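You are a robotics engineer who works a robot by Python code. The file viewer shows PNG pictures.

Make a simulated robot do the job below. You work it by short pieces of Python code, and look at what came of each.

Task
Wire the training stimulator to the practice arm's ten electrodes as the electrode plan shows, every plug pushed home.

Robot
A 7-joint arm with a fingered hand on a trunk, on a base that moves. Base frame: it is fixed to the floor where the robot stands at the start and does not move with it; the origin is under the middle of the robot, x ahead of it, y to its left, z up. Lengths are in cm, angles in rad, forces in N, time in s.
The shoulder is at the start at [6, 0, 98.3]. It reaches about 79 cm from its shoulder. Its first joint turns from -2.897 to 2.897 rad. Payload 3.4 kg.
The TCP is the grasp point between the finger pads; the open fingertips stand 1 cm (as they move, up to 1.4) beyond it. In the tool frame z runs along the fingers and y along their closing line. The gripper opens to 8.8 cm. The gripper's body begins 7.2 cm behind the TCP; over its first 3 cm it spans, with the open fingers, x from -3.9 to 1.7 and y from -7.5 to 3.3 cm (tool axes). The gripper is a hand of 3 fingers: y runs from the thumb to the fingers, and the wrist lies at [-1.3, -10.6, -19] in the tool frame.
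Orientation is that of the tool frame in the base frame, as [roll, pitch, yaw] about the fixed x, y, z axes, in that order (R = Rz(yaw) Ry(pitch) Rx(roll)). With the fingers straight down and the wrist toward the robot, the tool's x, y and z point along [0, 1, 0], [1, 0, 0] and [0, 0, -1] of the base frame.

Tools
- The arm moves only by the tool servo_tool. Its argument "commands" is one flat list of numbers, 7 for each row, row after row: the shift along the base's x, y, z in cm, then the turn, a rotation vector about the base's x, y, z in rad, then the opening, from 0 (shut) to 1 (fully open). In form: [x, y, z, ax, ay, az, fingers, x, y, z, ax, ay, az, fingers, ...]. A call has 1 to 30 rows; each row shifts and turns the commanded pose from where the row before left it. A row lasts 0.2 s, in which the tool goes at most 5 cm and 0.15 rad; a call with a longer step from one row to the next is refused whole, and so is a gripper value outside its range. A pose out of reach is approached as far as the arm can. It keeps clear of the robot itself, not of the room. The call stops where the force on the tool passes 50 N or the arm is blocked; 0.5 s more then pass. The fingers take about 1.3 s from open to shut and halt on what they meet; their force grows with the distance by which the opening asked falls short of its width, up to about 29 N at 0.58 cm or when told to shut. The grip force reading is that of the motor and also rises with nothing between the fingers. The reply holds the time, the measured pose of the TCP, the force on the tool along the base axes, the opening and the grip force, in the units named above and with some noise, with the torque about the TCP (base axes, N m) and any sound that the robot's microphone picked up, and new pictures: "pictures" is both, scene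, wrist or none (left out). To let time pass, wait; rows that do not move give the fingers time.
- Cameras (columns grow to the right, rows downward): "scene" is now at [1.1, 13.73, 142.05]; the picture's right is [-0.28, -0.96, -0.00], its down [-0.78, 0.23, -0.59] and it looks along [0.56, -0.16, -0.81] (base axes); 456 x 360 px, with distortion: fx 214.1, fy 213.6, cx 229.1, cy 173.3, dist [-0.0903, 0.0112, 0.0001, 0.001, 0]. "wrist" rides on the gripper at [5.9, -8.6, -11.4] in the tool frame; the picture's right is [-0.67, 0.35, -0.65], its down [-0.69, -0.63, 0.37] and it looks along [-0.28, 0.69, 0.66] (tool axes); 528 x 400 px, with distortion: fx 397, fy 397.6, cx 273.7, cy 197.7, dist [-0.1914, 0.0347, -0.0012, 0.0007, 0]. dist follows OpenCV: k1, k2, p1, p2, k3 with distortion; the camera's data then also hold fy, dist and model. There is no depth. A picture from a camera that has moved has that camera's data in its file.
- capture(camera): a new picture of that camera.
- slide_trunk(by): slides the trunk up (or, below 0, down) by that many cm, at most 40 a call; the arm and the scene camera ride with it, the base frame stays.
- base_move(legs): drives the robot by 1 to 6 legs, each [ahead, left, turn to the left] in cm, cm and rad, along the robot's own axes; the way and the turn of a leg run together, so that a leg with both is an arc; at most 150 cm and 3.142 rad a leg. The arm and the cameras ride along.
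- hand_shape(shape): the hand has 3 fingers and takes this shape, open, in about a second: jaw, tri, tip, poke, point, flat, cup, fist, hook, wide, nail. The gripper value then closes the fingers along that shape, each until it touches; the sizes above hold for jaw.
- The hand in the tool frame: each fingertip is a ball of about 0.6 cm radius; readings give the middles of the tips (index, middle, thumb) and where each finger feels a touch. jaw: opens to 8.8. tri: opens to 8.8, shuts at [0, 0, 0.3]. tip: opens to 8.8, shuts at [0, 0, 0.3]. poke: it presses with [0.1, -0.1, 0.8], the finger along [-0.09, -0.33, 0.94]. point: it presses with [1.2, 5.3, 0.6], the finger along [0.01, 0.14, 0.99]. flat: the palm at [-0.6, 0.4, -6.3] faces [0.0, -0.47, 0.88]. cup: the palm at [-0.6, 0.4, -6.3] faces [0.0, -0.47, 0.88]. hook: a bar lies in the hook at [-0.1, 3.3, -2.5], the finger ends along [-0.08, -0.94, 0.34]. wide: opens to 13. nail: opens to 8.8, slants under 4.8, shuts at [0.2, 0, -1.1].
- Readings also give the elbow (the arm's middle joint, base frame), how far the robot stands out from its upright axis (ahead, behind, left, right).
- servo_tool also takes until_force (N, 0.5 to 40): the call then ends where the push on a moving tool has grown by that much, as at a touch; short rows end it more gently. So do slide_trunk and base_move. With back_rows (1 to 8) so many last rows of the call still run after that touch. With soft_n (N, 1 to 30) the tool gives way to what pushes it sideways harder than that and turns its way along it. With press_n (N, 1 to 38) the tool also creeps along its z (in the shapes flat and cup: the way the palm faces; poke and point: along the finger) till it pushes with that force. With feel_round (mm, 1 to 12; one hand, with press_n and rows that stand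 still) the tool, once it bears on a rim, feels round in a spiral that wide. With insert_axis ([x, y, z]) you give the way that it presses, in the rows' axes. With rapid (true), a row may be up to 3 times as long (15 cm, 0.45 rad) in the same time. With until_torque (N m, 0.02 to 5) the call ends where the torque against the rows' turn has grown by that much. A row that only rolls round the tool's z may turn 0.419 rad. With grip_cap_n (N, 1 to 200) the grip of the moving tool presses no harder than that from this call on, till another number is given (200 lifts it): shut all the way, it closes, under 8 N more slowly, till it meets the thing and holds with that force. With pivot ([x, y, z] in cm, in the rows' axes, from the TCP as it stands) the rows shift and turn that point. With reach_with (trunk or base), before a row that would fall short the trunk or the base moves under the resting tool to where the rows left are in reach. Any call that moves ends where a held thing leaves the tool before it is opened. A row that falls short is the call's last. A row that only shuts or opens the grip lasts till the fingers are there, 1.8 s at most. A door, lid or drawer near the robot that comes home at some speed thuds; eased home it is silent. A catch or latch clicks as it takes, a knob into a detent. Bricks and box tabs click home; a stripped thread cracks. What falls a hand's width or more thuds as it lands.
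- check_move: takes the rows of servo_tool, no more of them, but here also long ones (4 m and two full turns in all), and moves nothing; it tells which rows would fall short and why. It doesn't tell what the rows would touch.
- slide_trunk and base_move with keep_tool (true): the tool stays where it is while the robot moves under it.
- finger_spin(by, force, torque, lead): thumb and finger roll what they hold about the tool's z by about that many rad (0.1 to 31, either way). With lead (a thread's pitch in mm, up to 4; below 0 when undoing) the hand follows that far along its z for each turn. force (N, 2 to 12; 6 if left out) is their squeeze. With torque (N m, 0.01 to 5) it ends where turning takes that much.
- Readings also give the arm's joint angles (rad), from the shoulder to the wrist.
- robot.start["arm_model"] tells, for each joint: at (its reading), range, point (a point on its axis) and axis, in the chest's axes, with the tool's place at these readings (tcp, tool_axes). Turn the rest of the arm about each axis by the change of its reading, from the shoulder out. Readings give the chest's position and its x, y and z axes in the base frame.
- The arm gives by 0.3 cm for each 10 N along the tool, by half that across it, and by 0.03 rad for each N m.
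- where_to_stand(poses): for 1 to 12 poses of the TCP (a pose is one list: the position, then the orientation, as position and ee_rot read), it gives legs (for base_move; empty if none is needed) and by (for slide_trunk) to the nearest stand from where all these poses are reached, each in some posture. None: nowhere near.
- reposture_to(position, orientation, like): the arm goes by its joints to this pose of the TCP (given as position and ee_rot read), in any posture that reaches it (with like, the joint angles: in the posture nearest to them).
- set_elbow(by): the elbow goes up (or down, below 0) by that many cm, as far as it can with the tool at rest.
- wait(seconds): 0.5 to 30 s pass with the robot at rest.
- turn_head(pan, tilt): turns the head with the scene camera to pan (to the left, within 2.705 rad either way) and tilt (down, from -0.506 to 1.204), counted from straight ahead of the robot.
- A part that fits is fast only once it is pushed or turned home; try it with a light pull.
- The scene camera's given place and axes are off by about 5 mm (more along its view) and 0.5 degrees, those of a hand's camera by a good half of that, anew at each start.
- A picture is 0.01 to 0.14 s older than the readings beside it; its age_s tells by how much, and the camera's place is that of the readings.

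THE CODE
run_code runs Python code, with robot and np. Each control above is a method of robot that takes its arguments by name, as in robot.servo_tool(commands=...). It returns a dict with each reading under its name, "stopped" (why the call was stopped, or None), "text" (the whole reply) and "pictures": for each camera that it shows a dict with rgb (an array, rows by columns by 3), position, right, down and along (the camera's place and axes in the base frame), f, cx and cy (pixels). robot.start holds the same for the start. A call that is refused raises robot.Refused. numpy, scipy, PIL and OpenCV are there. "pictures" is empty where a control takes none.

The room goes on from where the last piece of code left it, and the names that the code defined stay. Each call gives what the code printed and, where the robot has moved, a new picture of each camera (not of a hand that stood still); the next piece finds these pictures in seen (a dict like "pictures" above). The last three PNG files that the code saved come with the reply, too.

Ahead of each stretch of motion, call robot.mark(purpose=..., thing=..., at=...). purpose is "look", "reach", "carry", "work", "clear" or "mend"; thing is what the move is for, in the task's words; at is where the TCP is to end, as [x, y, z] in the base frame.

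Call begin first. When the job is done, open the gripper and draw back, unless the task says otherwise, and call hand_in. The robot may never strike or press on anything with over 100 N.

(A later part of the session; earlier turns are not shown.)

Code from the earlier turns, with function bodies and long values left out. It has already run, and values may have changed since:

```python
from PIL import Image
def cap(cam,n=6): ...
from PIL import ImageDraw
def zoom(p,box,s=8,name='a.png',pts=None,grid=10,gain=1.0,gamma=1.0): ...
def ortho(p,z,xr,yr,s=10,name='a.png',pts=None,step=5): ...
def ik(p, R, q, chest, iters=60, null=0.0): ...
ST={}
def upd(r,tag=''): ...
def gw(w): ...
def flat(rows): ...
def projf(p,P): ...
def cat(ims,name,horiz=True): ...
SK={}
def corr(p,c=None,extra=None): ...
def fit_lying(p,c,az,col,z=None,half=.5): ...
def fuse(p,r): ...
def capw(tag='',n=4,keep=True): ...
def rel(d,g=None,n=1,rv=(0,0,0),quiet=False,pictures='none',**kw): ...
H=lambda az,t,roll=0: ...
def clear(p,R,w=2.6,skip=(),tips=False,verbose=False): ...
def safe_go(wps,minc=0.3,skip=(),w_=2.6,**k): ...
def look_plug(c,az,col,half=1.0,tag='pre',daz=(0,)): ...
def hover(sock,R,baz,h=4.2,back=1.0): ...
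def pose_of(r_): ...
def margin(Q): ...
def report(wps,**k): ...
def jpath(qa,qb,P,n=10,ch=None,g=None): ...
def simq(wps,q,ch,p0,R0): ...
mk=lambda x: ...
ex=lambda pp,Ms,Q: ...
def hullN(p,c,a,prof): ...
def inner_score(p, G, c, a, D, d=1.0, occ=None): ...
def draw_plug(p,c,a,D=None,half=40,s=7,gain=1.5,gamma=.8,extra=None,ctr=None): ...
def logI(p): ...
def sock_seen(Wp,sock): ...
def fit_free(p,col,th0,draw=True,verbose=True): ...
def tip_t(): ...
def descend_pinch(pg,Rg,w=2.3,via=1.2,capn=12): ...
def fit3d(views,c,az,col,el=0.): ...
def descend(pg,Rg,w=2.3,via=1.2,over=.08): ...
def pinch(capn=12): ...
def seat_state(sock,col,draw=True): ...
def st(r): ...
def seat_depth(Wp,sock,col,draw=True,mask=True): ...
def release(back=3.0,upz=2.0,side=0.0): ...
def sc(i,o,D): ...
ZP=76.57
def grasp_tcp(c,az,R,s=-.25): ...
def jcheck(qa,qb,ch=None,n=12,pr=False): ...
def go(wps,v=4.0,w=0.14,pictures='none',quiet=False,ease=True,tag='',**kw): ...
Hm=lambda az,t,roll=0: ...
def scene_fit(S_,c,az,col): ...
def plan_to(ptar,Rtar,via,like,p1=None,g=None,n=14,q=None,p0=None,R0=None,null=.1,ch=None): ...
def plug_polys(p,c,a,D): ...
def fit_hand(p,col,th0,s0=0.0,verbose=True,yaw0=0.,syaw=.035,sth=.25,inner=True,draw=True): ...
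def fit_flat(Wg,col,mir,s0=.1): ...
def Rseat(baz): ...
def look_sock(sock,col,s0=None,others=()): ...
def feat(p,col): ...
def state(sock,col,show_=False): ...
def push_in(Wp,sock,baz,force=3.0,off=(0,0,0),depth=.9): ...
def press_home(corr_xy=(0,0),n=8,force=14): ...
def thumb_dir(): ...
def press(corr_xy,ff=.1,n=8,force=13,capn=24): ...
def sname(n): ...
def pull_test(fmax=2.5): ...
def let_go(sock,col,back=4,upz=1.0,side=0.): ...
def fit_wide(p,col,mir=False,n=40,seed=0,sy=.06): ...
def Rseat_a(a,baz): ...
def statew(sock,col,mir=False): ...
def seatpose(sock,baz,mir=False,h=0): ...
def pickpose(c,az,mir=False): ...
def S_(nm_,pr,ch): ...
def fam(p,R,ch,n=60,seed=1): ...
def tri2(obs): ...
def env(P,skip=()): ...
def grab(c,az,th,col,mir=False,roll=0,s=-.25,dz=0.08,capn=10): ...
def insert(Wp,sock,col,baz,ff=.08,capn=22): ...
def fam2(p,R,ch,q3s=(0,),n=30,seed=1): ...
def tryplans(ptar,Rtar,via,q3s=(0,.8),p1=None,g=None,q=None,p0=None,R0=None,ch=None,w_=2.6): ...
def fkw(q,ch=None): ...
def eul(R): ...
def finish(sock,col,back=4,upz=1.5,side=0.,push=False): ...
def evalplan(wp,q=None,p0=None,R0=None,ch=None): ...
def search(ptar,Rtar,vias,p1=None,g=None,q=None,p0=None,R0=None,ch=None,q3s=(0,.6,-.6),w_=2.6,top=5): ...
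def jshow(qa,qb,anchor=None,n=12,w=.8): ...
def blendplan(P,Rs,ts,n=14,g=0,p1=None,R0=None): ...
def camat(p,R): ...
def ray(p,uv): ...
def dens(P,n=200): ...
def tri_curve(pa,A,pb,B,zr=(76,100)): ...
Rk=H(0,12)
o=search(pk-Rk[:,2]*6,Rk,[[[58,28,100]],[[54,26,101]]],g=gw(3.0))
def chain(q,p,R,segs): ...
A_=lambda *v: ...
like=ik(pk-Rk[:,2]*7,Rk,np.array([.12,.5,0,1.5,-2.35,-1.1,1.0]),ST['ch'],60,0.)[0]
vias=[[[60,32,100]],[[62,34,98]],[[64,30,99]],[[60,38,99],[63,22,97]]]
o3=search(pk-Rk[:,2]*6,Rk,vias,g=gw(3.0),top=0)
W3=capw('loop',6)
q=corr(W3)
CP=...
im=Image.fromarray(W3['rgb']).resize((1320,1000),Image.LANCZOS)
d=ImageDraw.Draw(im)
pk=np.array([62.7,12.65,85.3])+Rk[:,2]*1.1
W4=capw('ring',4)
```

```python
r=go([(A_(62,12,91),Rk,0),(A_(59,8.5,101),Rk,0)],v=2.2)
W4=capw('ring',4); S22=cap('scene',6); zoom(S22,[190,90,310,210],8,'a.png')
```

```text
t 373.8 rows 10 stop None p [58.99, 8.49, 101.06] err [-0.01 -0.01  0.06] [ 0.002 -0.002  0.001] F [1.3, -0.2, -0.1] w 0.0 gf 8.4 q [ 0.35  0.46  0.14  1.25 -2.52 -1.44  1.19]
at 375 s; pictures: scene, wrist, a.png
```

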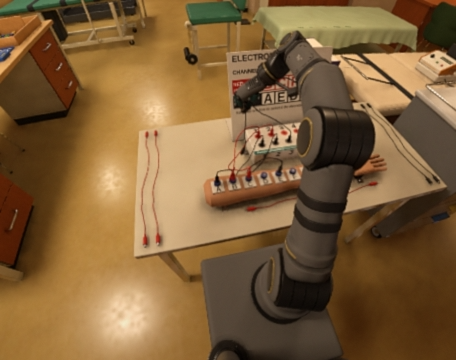

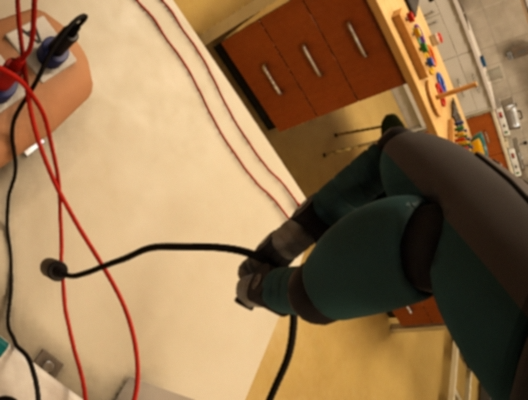

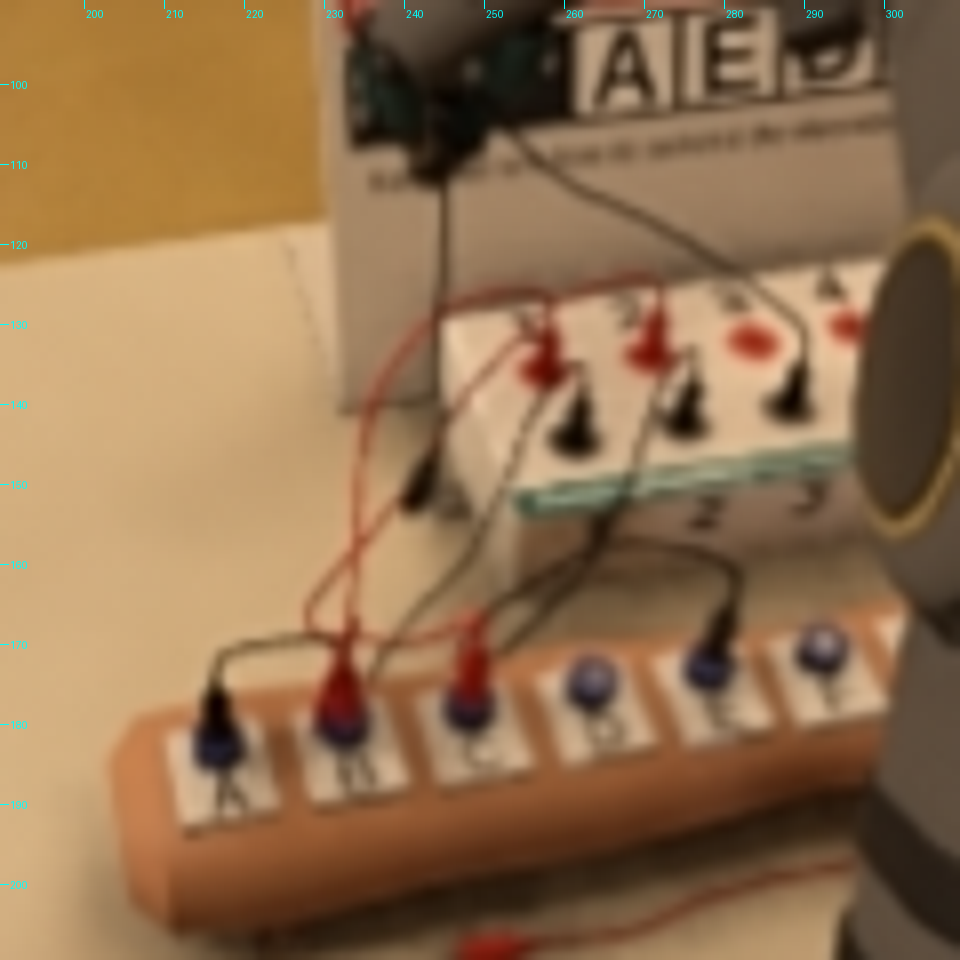

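```python
wp=[(A_(58,5,108),H(-5,10),0),(A_(52,-4,112),H(-18,3),0),(A_(44,-7,110.5),H(-28,0),0),(A_(37.5,-5,103),H(-35,-3),0),(A_(36.5,-3,98),H(-38,-5),0)]
print([round(np.linalg.norm(w[0]-SK['b3']-[0,0,3.4]),1) for w in wp]); report(wp)
r=safe_go(wp,v=2.4)
W4=capw('ring',4); S22=cap('scene',6); zoom(S22,[190,100,350,240],7,'a.png')
```

```text
[np.float64(27.6), np.float64(28.5), np.float64(30.2), np.float64(29.7), np.float64(28.5)]
end [ 0.74 -0.13 -0.09  2.07 -2.53 -1.43  1.27] err 0.000 margin [2.12 1.34 2.44 0.49 0.33 0.15 1.52] dq 0.11 elbow [ 12.   9. 125.] minel 120
13 every row is in reach
clearance [(9.0, 1, 'table', 'idx'), (9.0, 2, 'table', 'idx'), (9.0, 3, 'table', 'idx')]
t 379.4 rows 20 stop None p [36.4, -2.83, 97.97] err [-0.1   0.17 -0.03] [-0.001 -0.001  0.002] F [0.4, -1.3, 0.1] w 0.0 gf 8.2 q [ 0.73 -0.13 -0.1   2.07 -2.53 -1.43  1.27]
at 380 s; pictures: scene, wrist, a.png
```

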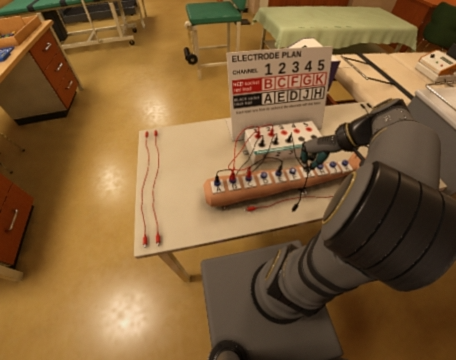

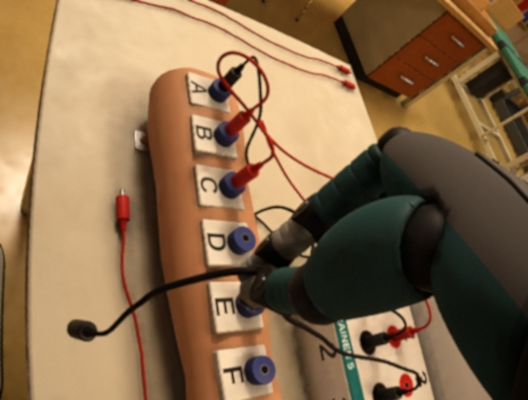

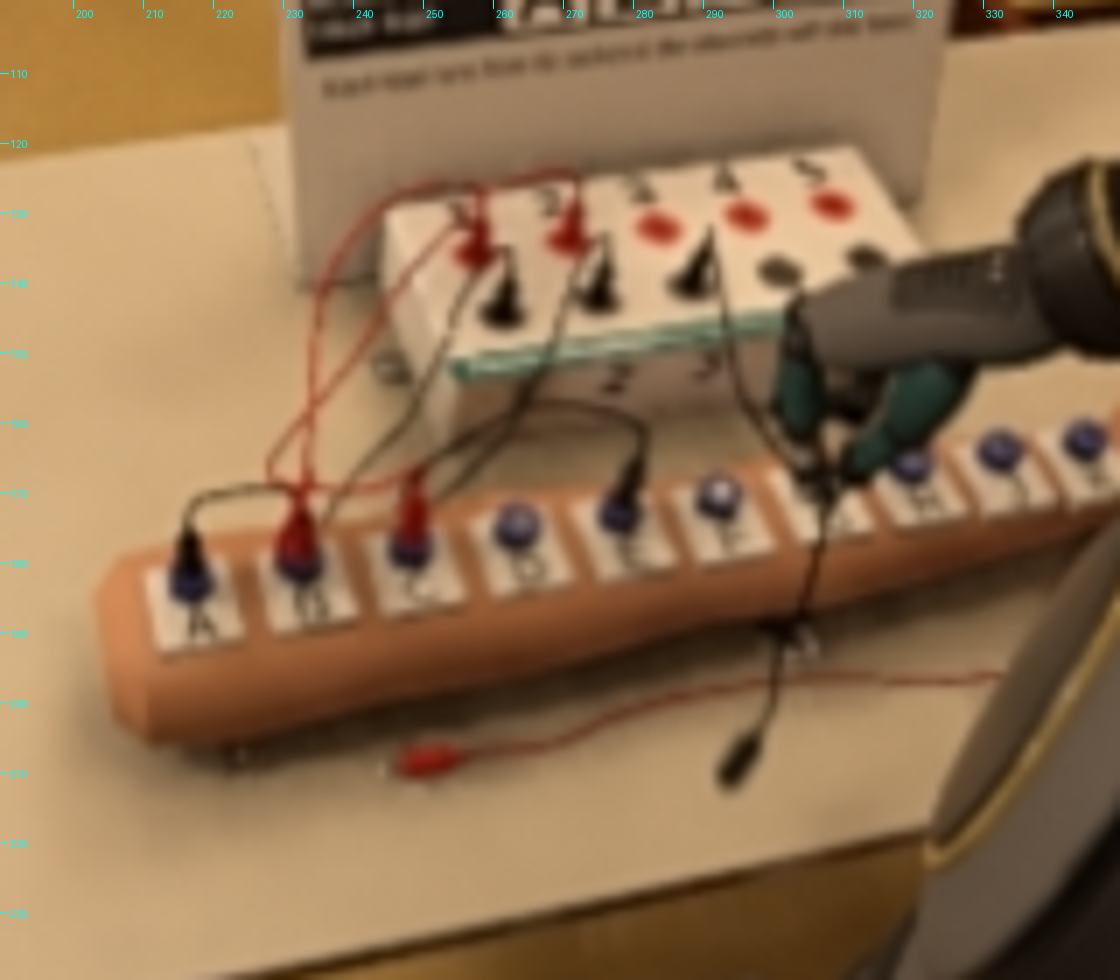

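```python
P=tri2([(corr(W4),(81,329.5)),(corr(S22),(294.5,208))]); print('plug centre',P, ST['p'])
print(tri2([(corr(W4),(104,333)),(corr(S22),(298,202.5))]))
```

```text
plug centre [32.756 -2.46  83.022] [36.429 -2.874 98.009]
[33.446 -3.118 85.408]
at 380 s; pictures: none, as the robot has not moved
```

```python
wp=[(A_(38.3,-3.5,94),H(-58,-8),0),(A_(37.8,-8,88.5),H(-70,-16),0),(A_(36.5,-13.5,83.5),H(-78,-24),0)]
report(wp)
r=safe_go(wp,v=2.0,w_=1.0)
W4=capw('ring',4); S22=cap('scene',6); ortho(corr(S22),ZP,(25,55),(-25,20),24,'a.png',step=5)
```

```text
end [ 0.93  0.44 -0.22  1.97 -2.24 -1.19  1.38] err 0.000 margin [1.93 1.34 2.34 0.36 0.36 0.62 1.54] dq 0.08 elbow [ 20.  -2. 121.] minel 121
8 every row is in reach
clearance [(3.0, 8, 'pads', 'idx'), (3.4, 7, 'pads', 'idx'), (4.5, 6, 'pads', 'idx')]
t 384.2 rows 11 stop None p [36.52, -13.73, 83.58] err [ 0.02 -0.23  0.08] [ 0.001 -0.    -0.001] F [0.5, 0.3, 0.3] w 0.0 gf 8.0 q [ 0.98  0.44 -0.17  1.96 -2.26 -1.18  1.4 ]
at 385 s; pictures: scene, wrist, a.png
```

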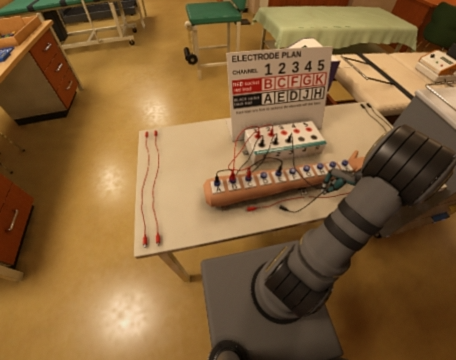

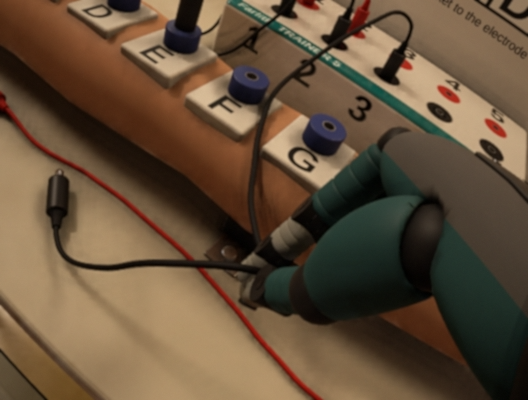

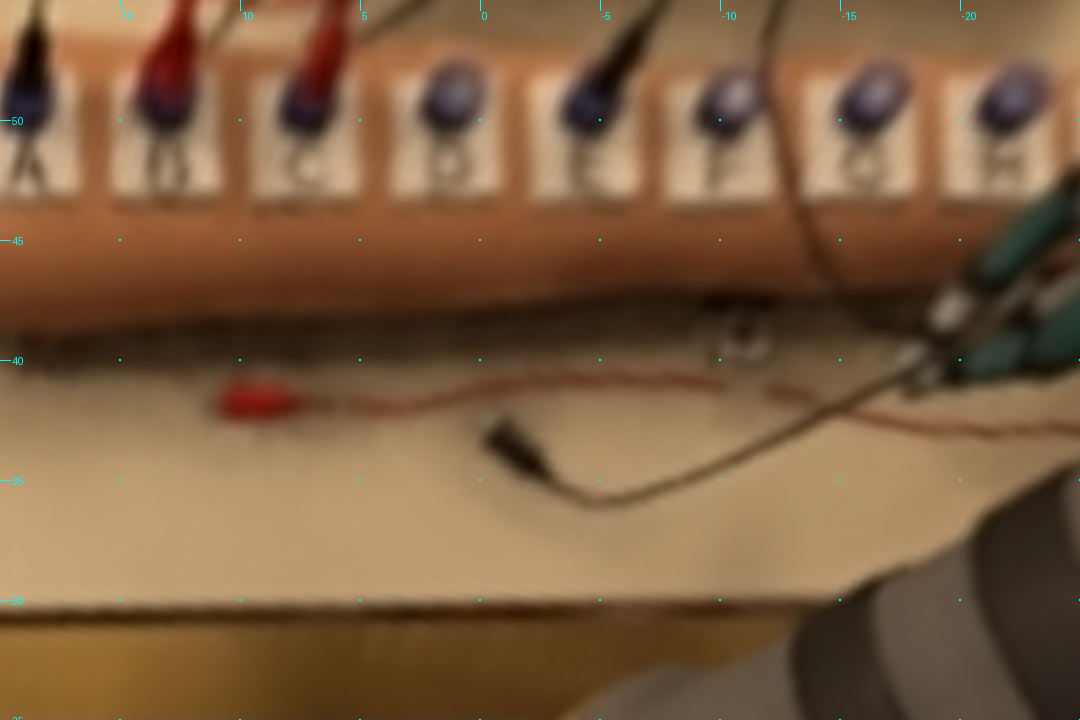

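```python
wp=[(A_(34.5,-19.5,82),H(-82,-26),0)]
r=safe_go(wp,v=1.8,w_=1.0)
W4=capw('ring',4); S22=cap('scene',6); ortho(corr(S22),ZP,(25,55),(-25,20),24,'a.png',step=5)
```

```text
2 every row is in reach
clearance [(3.6, 1, 'pads', 'idx'), (4.4, 2, 'pads', 'idx')]
t 386.4 rows 5 stop None p [34.62, -19.16, 82.13] err [0.12 0.34 0.13] [0.005 0.001 0.006] F [4.3, 6.4, 0.4] w 0.0 gf 7.7 q [ 1.06  0.61 -0.22  1.76 -2.26 -1.28  1.41]
at 386 s; pictures: scene, wrist, a.png
```

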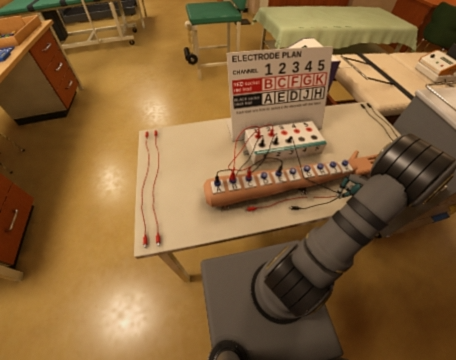

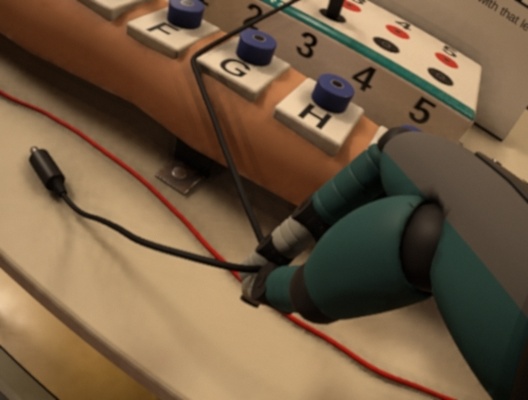

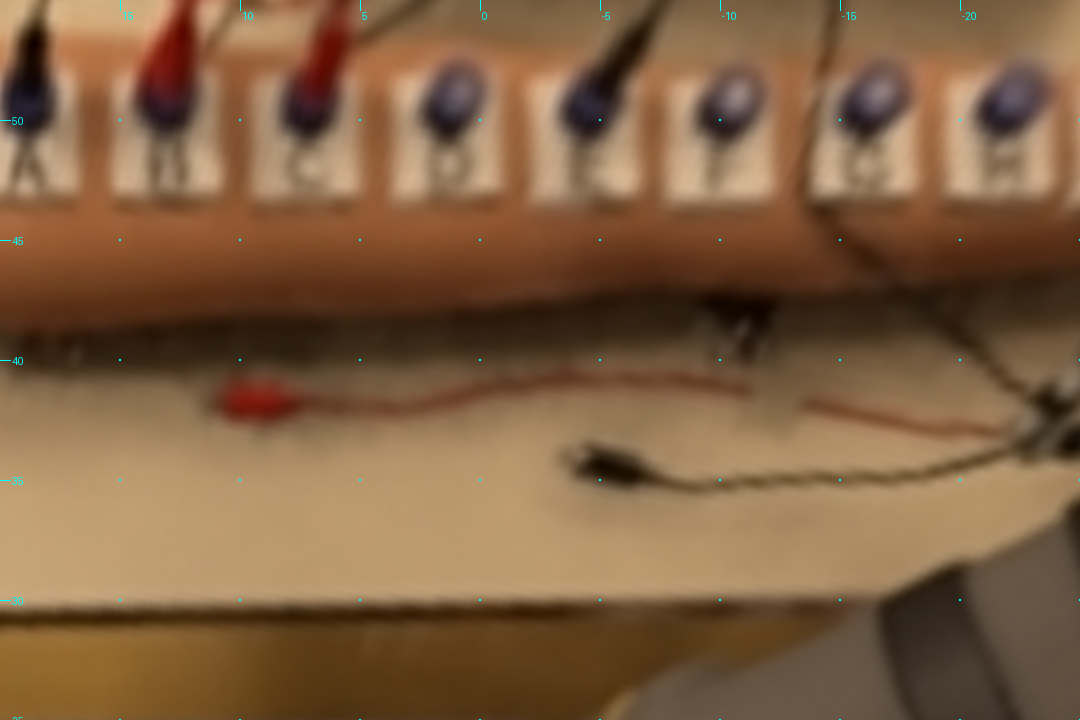

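```python
robot.mark(purpose='clear',thing='black lead of channel 3',at=list(ST['p']+[.6,1.5,4]))
g=gw(3.0)
rows=[[.7,1.0,-.2,0,0,0,0],[0,0,0,0,0,0,g],[0,.3,1.5,0,0,0,g],[0,.8,2.5,0,0,0,g]]
r=upd(robot.servo_tool(commands=flat(rows),pictures='none')); ST['g']=g; print(r['position'],r['wrist_force'],r.get('heard'),r['stopped'])
W4=capw('ring',6); S22=cap('scene',6); ortho(corr(S22),ZP,(25,75),(-25,20),18,'a.png',step=5)
g_,im=seat_depth(S22,'b3','k'); im.save('b.png')
```

```text
[35.18, -17.27, 85.83] [-0.4, -0.3, -0.1] None None
b3 gap -0.30 score 9.6
at 389 s; pictures: scene, wrist, a.png, b.png
```

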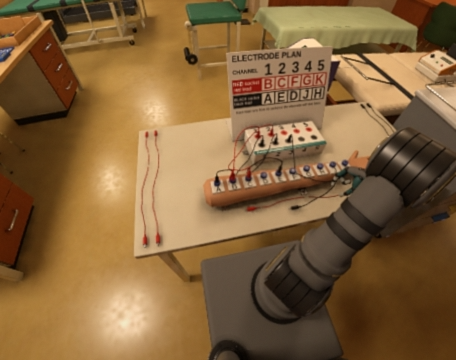

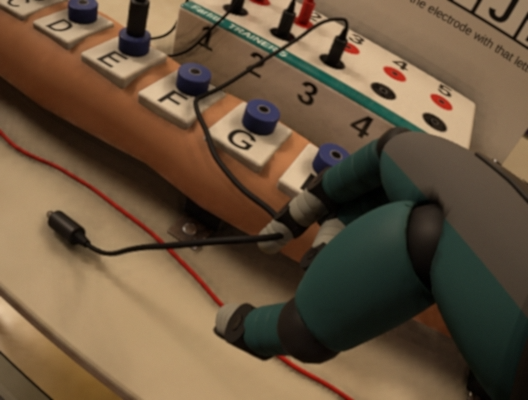

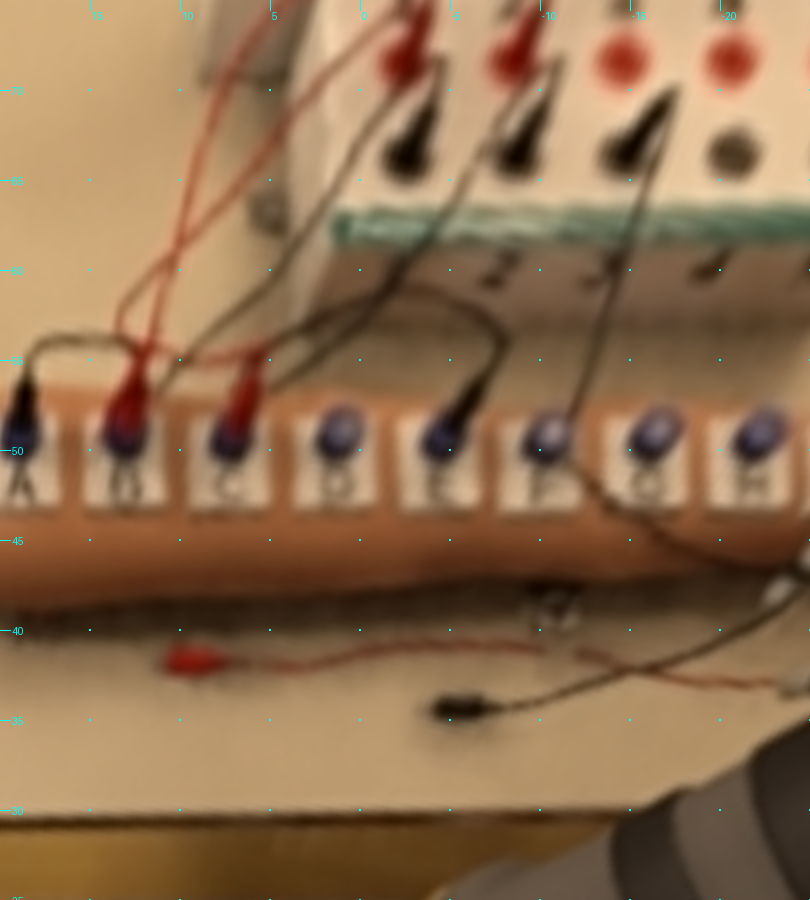

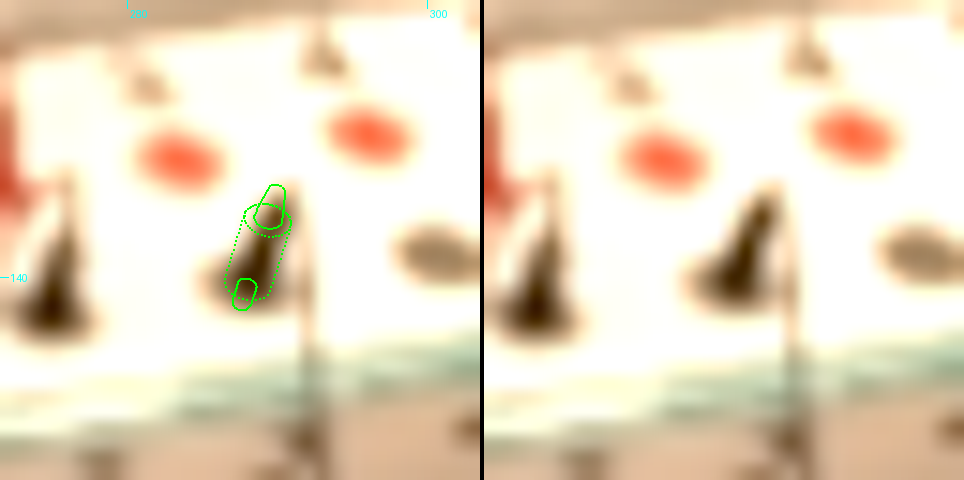

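```python
c,az,f=scene_fit(S22,[35.6,-5.5],88,'k'); c2,az2,fv=fit_lying(corr(W4),c,az,'k',half=.6); print(c,np.degrees(az),c2,np.degrees(az2),fv)
cK=c2; azK=np.degrees(az2); pg,Rg=pickpose(cK,azK,True)
robot.mark(purpose='reach',thing='free plug of the black lead of channel 3',at=list(pg))
wp=[(A_(35.3,-12,86.3),H(-86,-32),gw(2.8)),(pg+[0,0,5.5],Rg,gw(2.3))]; report(wp+[(pg,Rg,None)]); print(clear(pg,Rg,2.3,verbose=True))
r=safe_go(wp,v=2.5)
c,az,Wp=look_plug(cK,azK,'k',half=.5)
S22=cap('scene',6); ortho(corr(S22),ZP,(25,75),(-25,20),18,'b.png',step=5)
```

```text
[35.614 -5.458 76.57 ] 89.3044849247385 [35.652 -5.033 76.57 ] 90.31781104940954 -56.50383542531117
end [ 0.99  0.61 -0.15  2.19 -2.01 -1.14  1.33] err 0.000 margin [1.86 1.45 2.34 0.33 0.6  0.72 1.46] dq 0.07 elbow [ 21.  -6. 118.] minel 118
[(1.5, 'table', 'mid'), (1.9, 'parm', 'idx'), (2.9, 'pads', 'idx')]
5 every row is in reach
clearance [(2.8, 5, 'pads', 'idx'), (3.4, 4, 'pads', 'idx'), (4.6, 3, 'pads', 'idx')]
t 390.4 rows 7 stop None p [35.68, -5.5, 82.43] err [-0.02  0.04  0.02] [-0.003 -0.001  0.001] F [-0.6, 0.8, 0.1] w 2.3 gf 0.1 q [ 1.    0.41 -0.15  2.23 -2.1  -1.19  1.48] 
plug [36.197 -4.941 76.57 ] az 83.2 score 45.1
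at 390 s; pictures: scene, wrist, a.png, b.png
```

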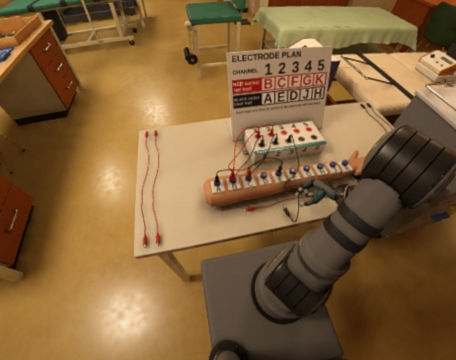

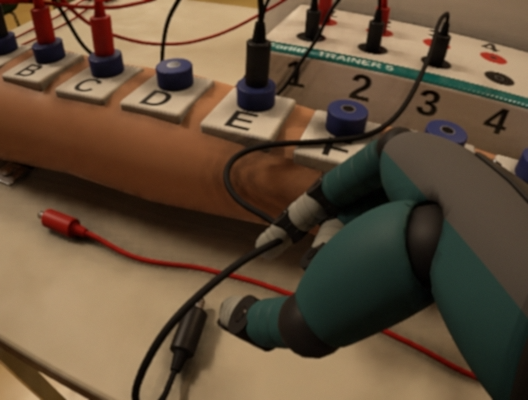

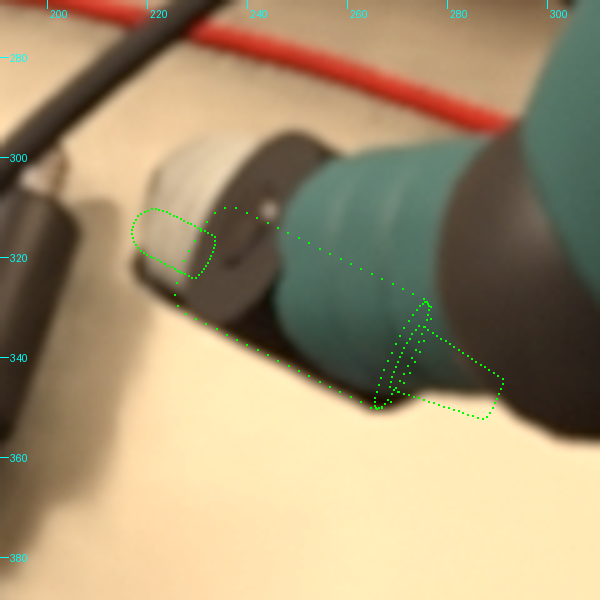

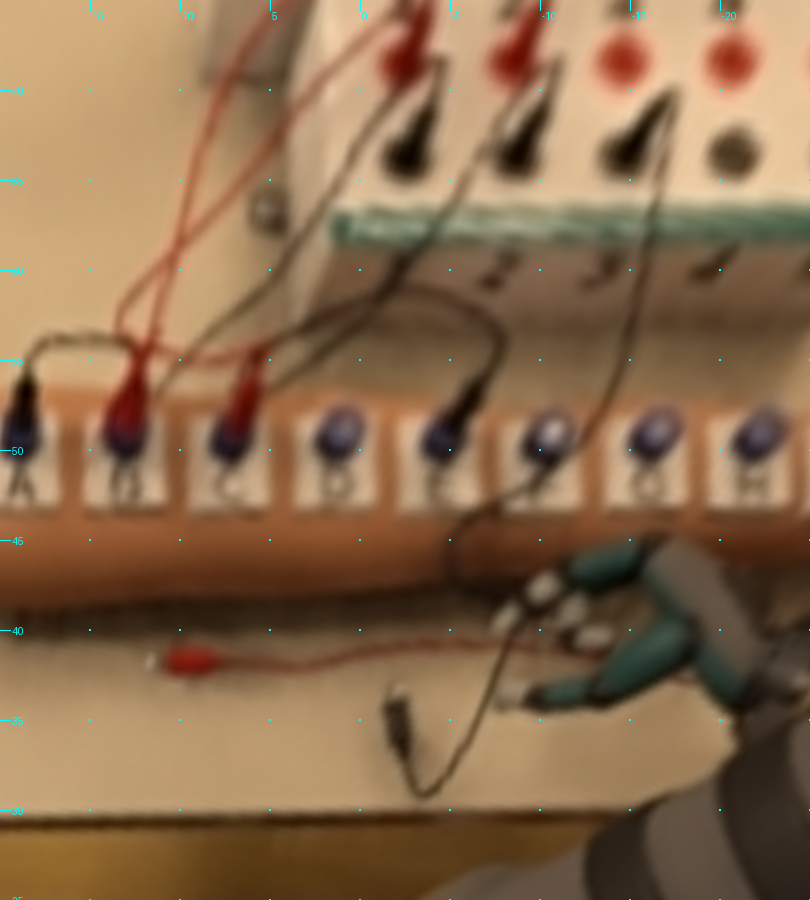

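```python
a=zoom(Wp,[220,170,350,290],7,None,gain=1.7,gamma=.7); b=zoom(S22,[290,170,335,210],20,None,gain=1.3,gamma=.8); cat([a,b],'a.png')
zoom(W4,[220,170,350,290],7,'b.png',gain=1.7,gamma=.7)
print(ST['r']['fingertips'],ST['r'].get('touch'))
```

```text
[[0.0, 1.78, 0.26], [-0.73, -0.29, -3.9], [0.04, -1.75, 0.27]] None
at 390 s; pictures: a.png, b.png
```

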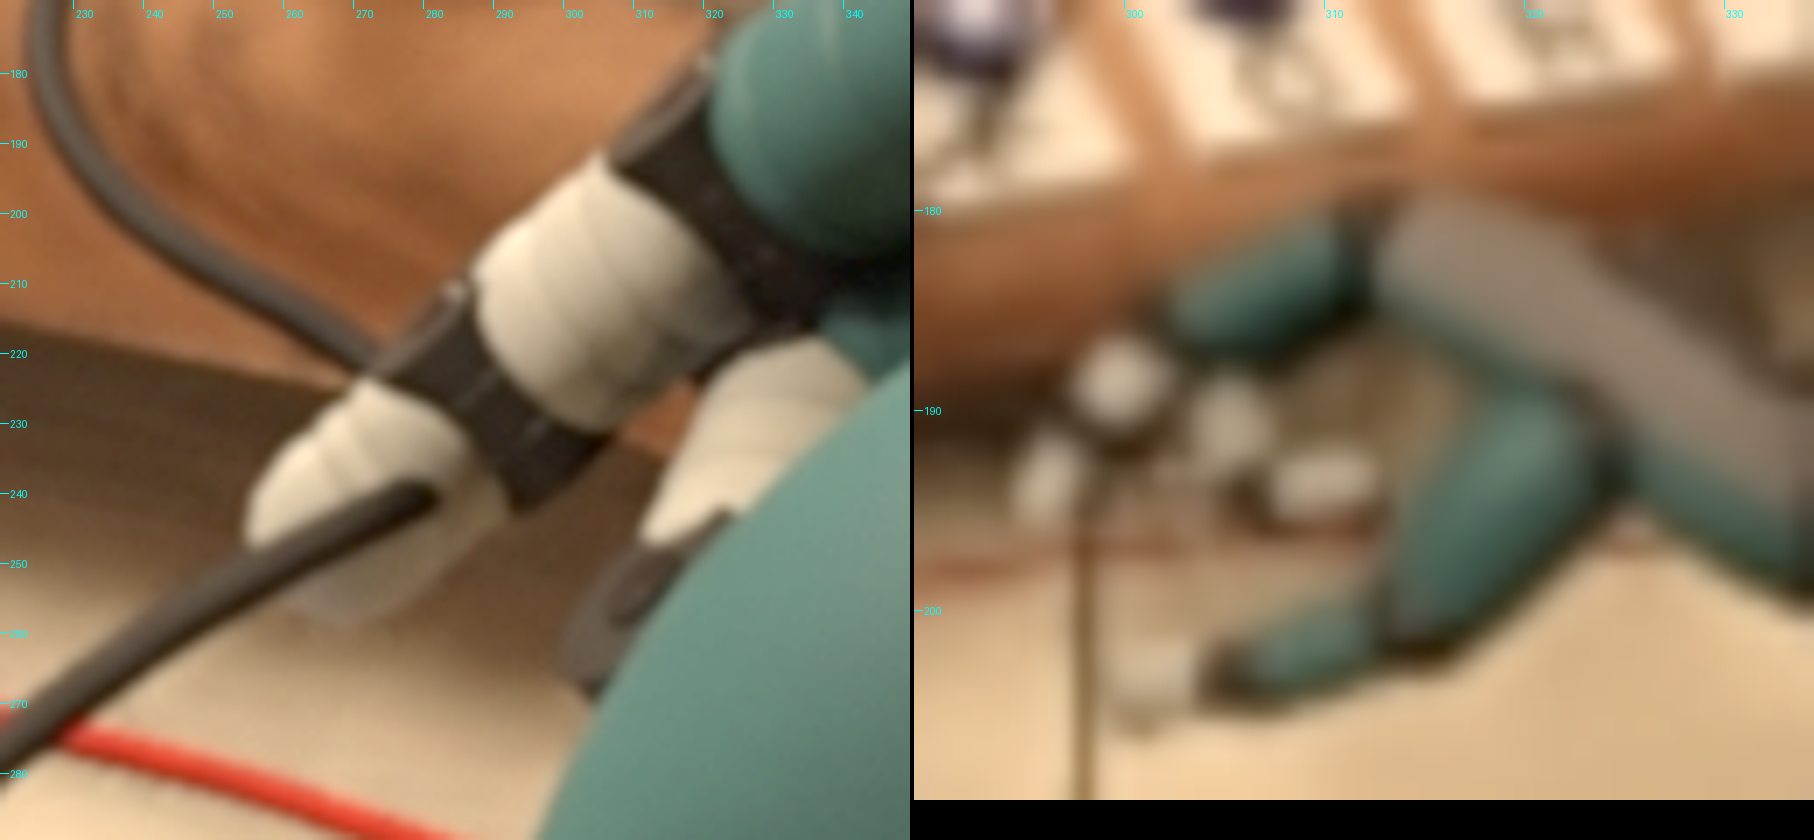

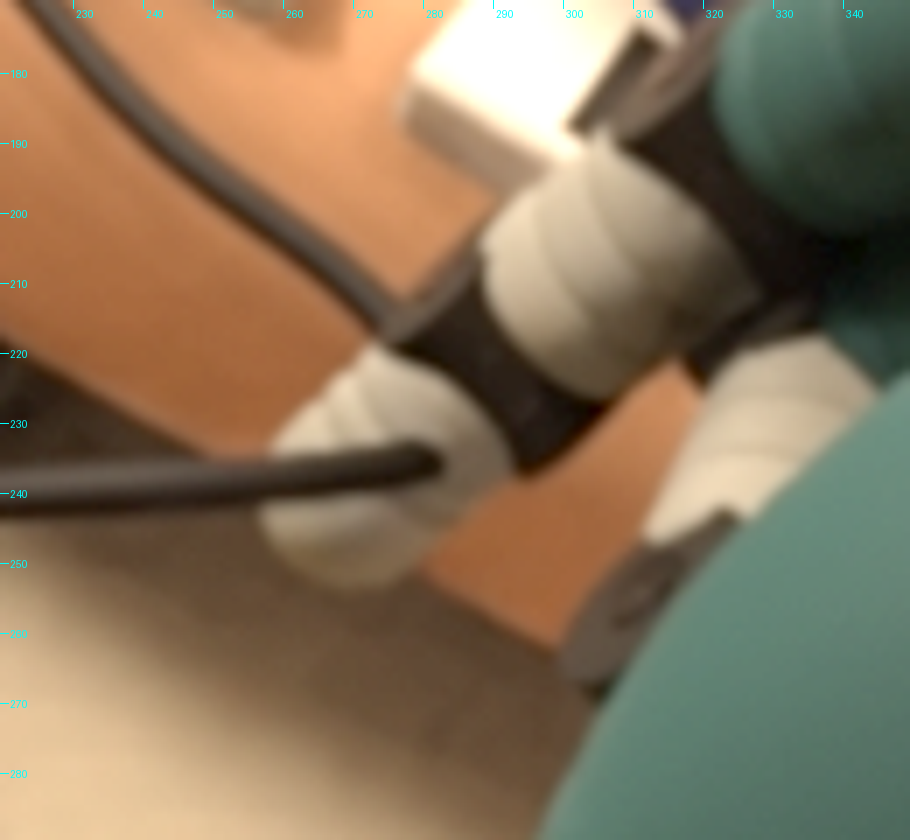

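```python
robot.mark(purpose='mend',thing='black lead caught on the index finger',at=[33.5,-17,87])
wp=[(A_(34,-11,85),H(-88,-30),gw(2.3)),(A_(33,-17,87),H(-88,-20),gw(2.3))]; report(wp)
r=safe_go(wp,v=2.2)
r=rel((0,0,0),g=1,n=1); print(r['fingertips'])
W4=capw('ring',4); S22=cap('scene',6); ortho(corr(S22),ZP,(25,75),(-30,15),18,'b.png',step=5); zoom(W4,[200,110,380,290],5,'a.png',gain=1.7,gamma=.7)
```

```text
end [ 1.05  0.29 -0.25  2.02 -2.27 -1.17  1.45] err 0.000 margin [1.82 1.69 2.32 0.35 0.59 0.81 1.52] dq 0.04 elbow [ 17.  -0. 123.] minel 122
5 every row is in reach
clearance [(3.7, 1, 'pads', 'idx'), (5.0, 2, 'pads', 'idx'), (6.2, 3, 'pads', 'idx')]
t 392.3 rows 7 stop None p [33.08, -17.21, 86.95] err [ 0.08 -0.21 -0.05] [ 0.001 -0.002  0.002] F [-1.0, -0.1, 0.4] w 2.26 gf 0.0 q [ 1.03  0.31 -0.27  2.   -2.26 -1.18  1.44] 
t 397.5 stop None p [33.09, -17.19, 86.95] rot [3.139, -0.35, 1.609] F [0.0, -0.4, 0.1] T [-0.03, 0.03, 0.0] w 7.46 gf 0.1 q [1.03, 0.309, -0.267, 2.007, -2.265, -1.182, 1.438]
    {'mean force': [-0.05, -0.08, -0.04], "joints allow a turn about the tool's z of": [1.047, -2.094]}
[[0.12, 3.83, 0.45], [-0.73, -0.29, -3.9], [-0.01, -5.02, 0.13]]
at 399 s; pictures: scene, wrist, b.png, a.png
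```

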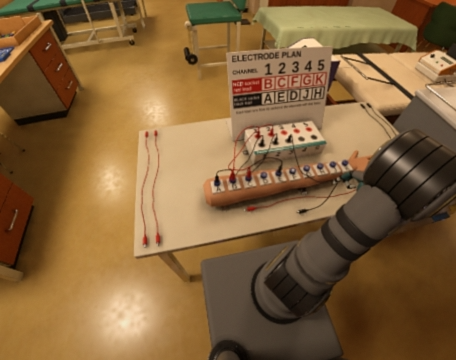

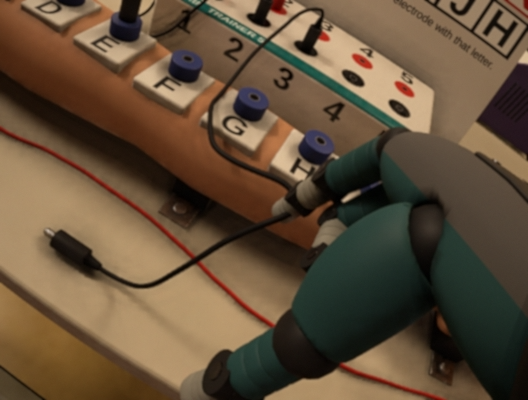

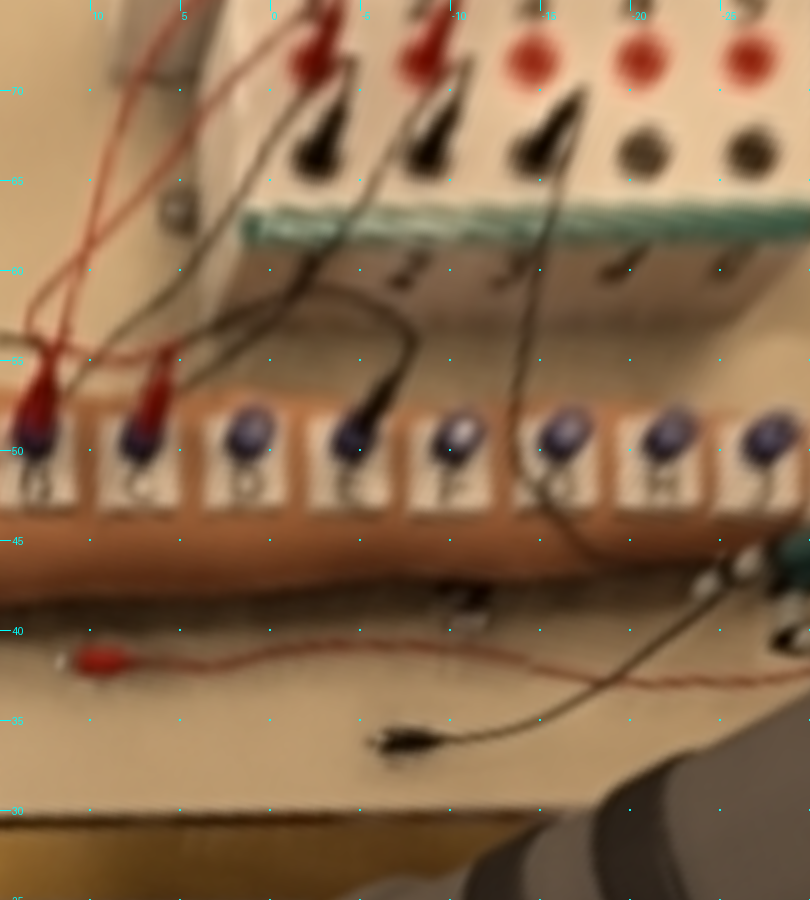

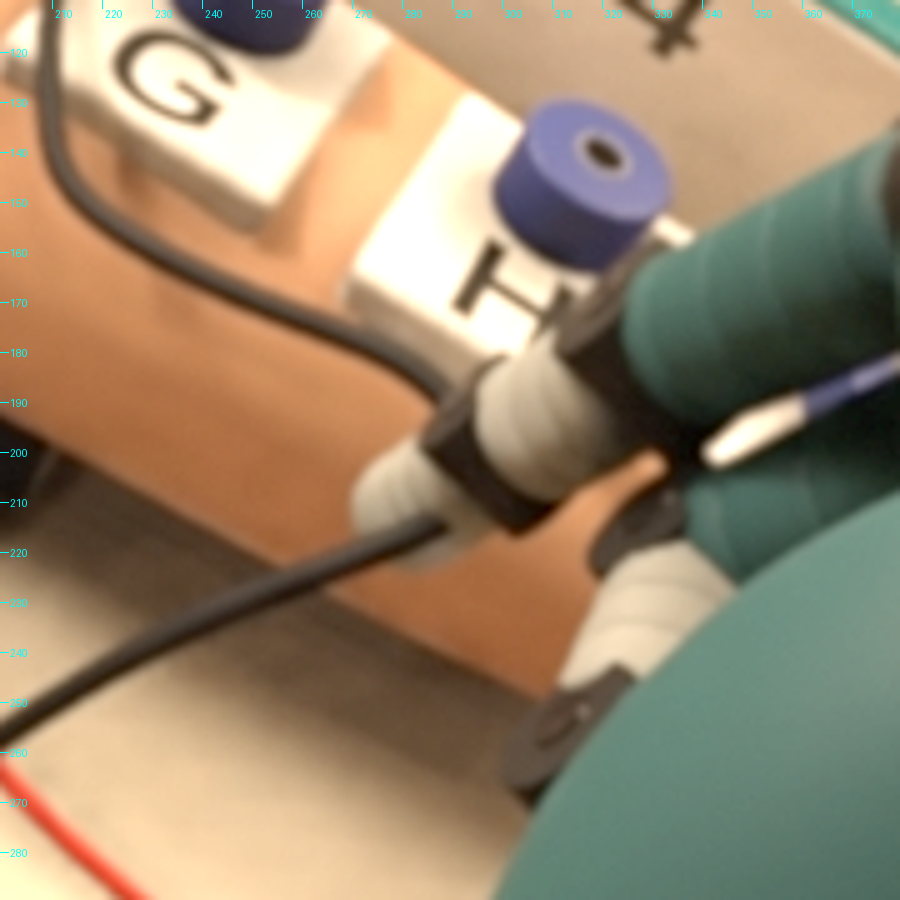

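```python
Rt=H(-68,-20); it=np.array([.1,3.9,-.3]); pi=A_(34.5,-19,89); pt=pi-Rt@it
r=safe_go([(pt,Rt,None)],v=2,w_=7)
d=pi-(SK['b3']+[0,0,3.4]); print(np.linalg.norm(d)); d/=np.linalg.norm(d); d[2]=0
rows=[[*(d*.4),0,0,0,1]]*12
r=upd(robot.servo_tool(commands=flat(rows),pictures='none',until_force=5)); print(r['stopped'],r['position'],r['wrist_force'],r.get('heard'),r['fingertips'],r.get('touch'))
W4=capw('ring',4); S22=cap('scene',6); ortho(corr(S22),ZP,(25,75),(-30,15),18,'b.png',step=5); zoom(W4,[200,110,380,290],5,'a.png',gain=1.7,gamma=.7)
```

```text
4 every row is in reach
clearance [(6.3, 1, 'pads', 'idx'), (7.2, 2, 'pads', 'idx'), (8.2, 3, 'pads', 'idx')]
t 402.2 rows 3 stop None p [31.01, -20.53, 88.68] err [ 0.13 -0.08 -0.  ] [ 0.002 -0.003 -0.001] F [0.5, -0.7, 0.1] w 7.41 gf 0.1 q [ 1.07  0.49 -0.26  1.68 -2.43 -1.49  1.3 ] 
27.78803159367951
stopped in row 12: the force on the tool changed by as much as was asked; the commanded pose now lies on the row's line, as far along as the tool got [27.01, -21.67, 88.78] [-1.4, -0.5, 0.4] None [[0.05, 4.57, 0.32], [-0.73, -0.29, -3.9], [-0.01, -5.02, 0.13]] None
at 406 s; pictures: scene, wrist, b.png, a.png
```

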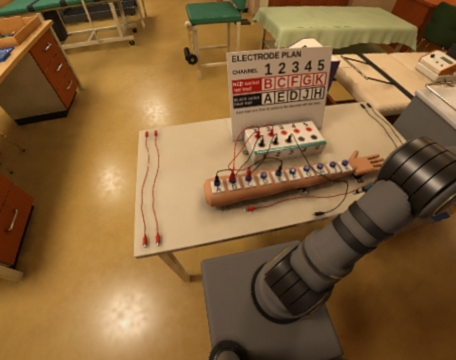

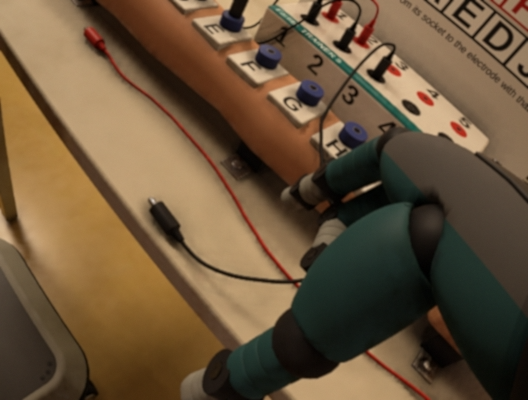

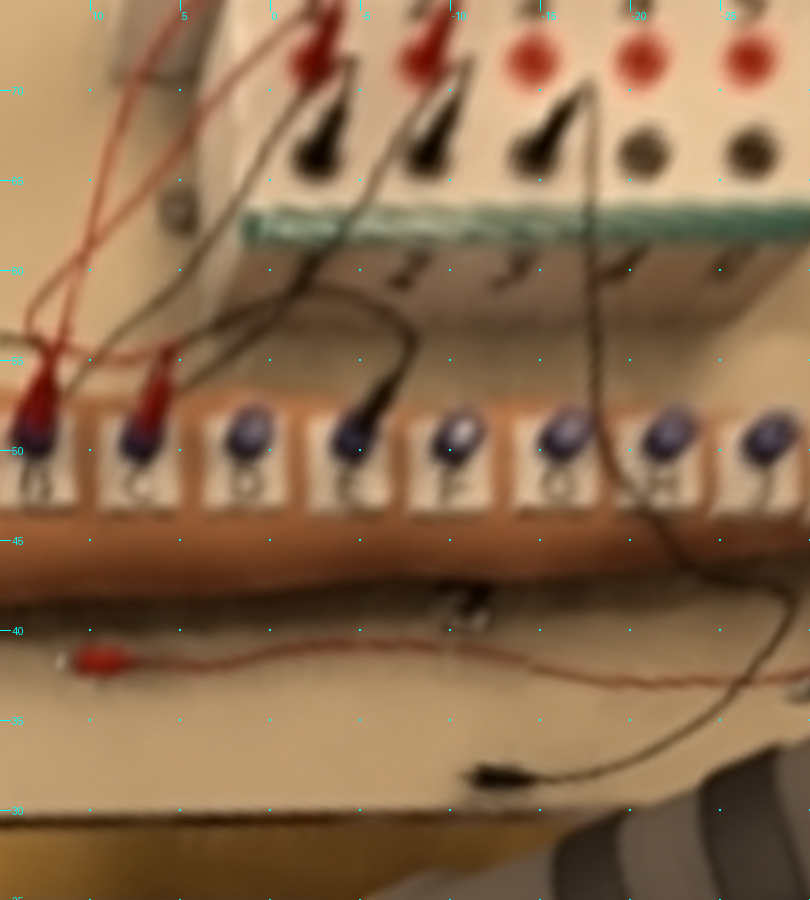

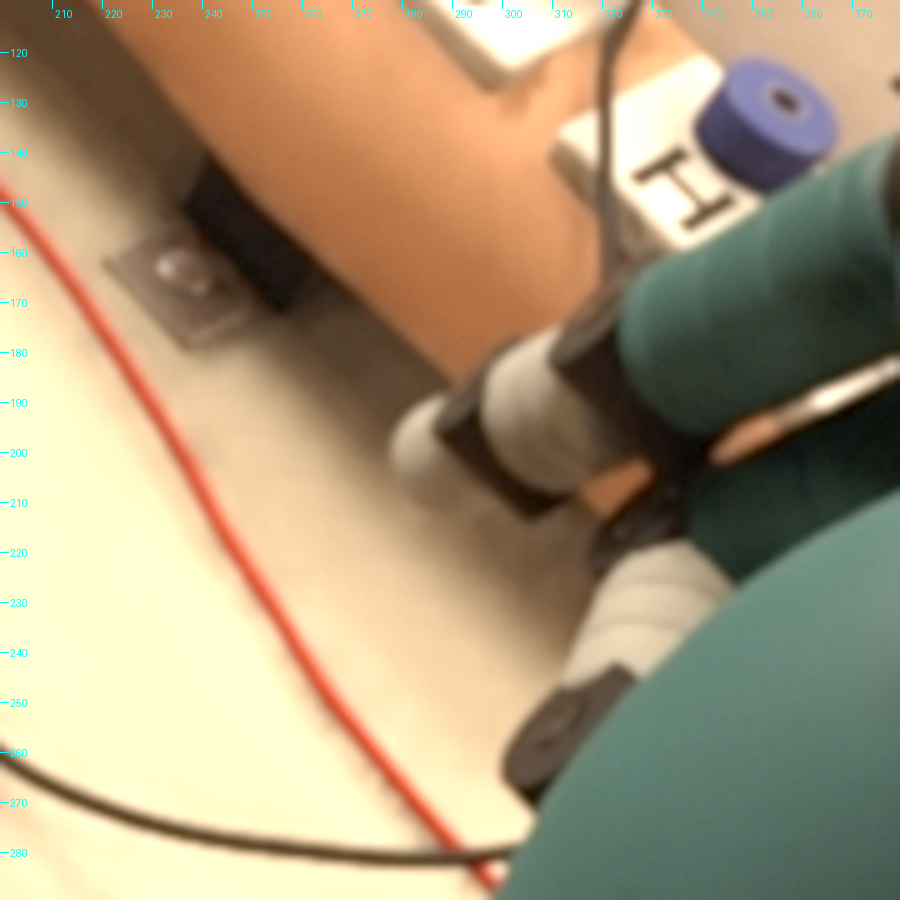

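```python
c,az,f=scene_fit(S22,[31.8,-12.7],88,'k'); c2,az2,fv=fit_lying(corr(W4),c,az,'k',half=.6); print(c,np.degrees(az),c2,np.degrees(az2),fv)
cK=c2; azK=np.degrees(az2); pg,Rg=pickpose(cK,azK,True)
robot.mark(purpose='reach',thing='free plug of the black lead of channel 3',at=list(pg))
wp=[(pg+[0,0,4.5],Rg,gw(2.3))]; report(wp+[(pg,Rg,None)]); print(clear(pg,Rg,2.3,verbose=True))
r=safe_go(wp,v=2.0,w=.09,grip_cap_n=10)
print(r['fingertips'])
c,az,Wp=look_plug(cK,azK,'k',half=.4)
```

```text
[ 31.743 -12.574  76.57 ] 84.33626103548163 [ 31.981 -12.469  76.57 ] 87.55224959154879 -55.690473934875676
end [ 1.11  0.72 -0.24  1.97 -2.11 -1.29  1.36] err 0.000 margin [1.75 1.34 2.26 0.56 0.43 0.49 1.55] dq 0.06 elbow [ 20.  -9. 116.] minel 116
[(1.5, 'table', 'mid'), (6.2, 'parm', 'idx'), (6.9, 'pads', 'idx')]
6 every row is in reach
clearance [(6.0, 6, 'table', 'mid'), (6.8, 5, 'table', 'mid'), (8.2, 4, 'pads', 'idx')]
t 408.8 rows 8 stop None p [32.05, -13.07, 81.34] err [ 0.04 -0.09 -0.07] [ 0.     0.005 -0.001] F [0.5, -0.5, -0.3] w 2.3 gf 0.1 q [ 1.07  0.58 -0.28  2.   -2.15 -1.35  1.46] 
[[0.08, 1.39, 0.3], [-0.71, -0.3, -3.92], [-0.05, -1.62, 0.23]]
plug [ 31.937 -12.782  76.57 ] az 87.3 score 36.2
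at 409 s; pictures: scene, wrist, a.png
```

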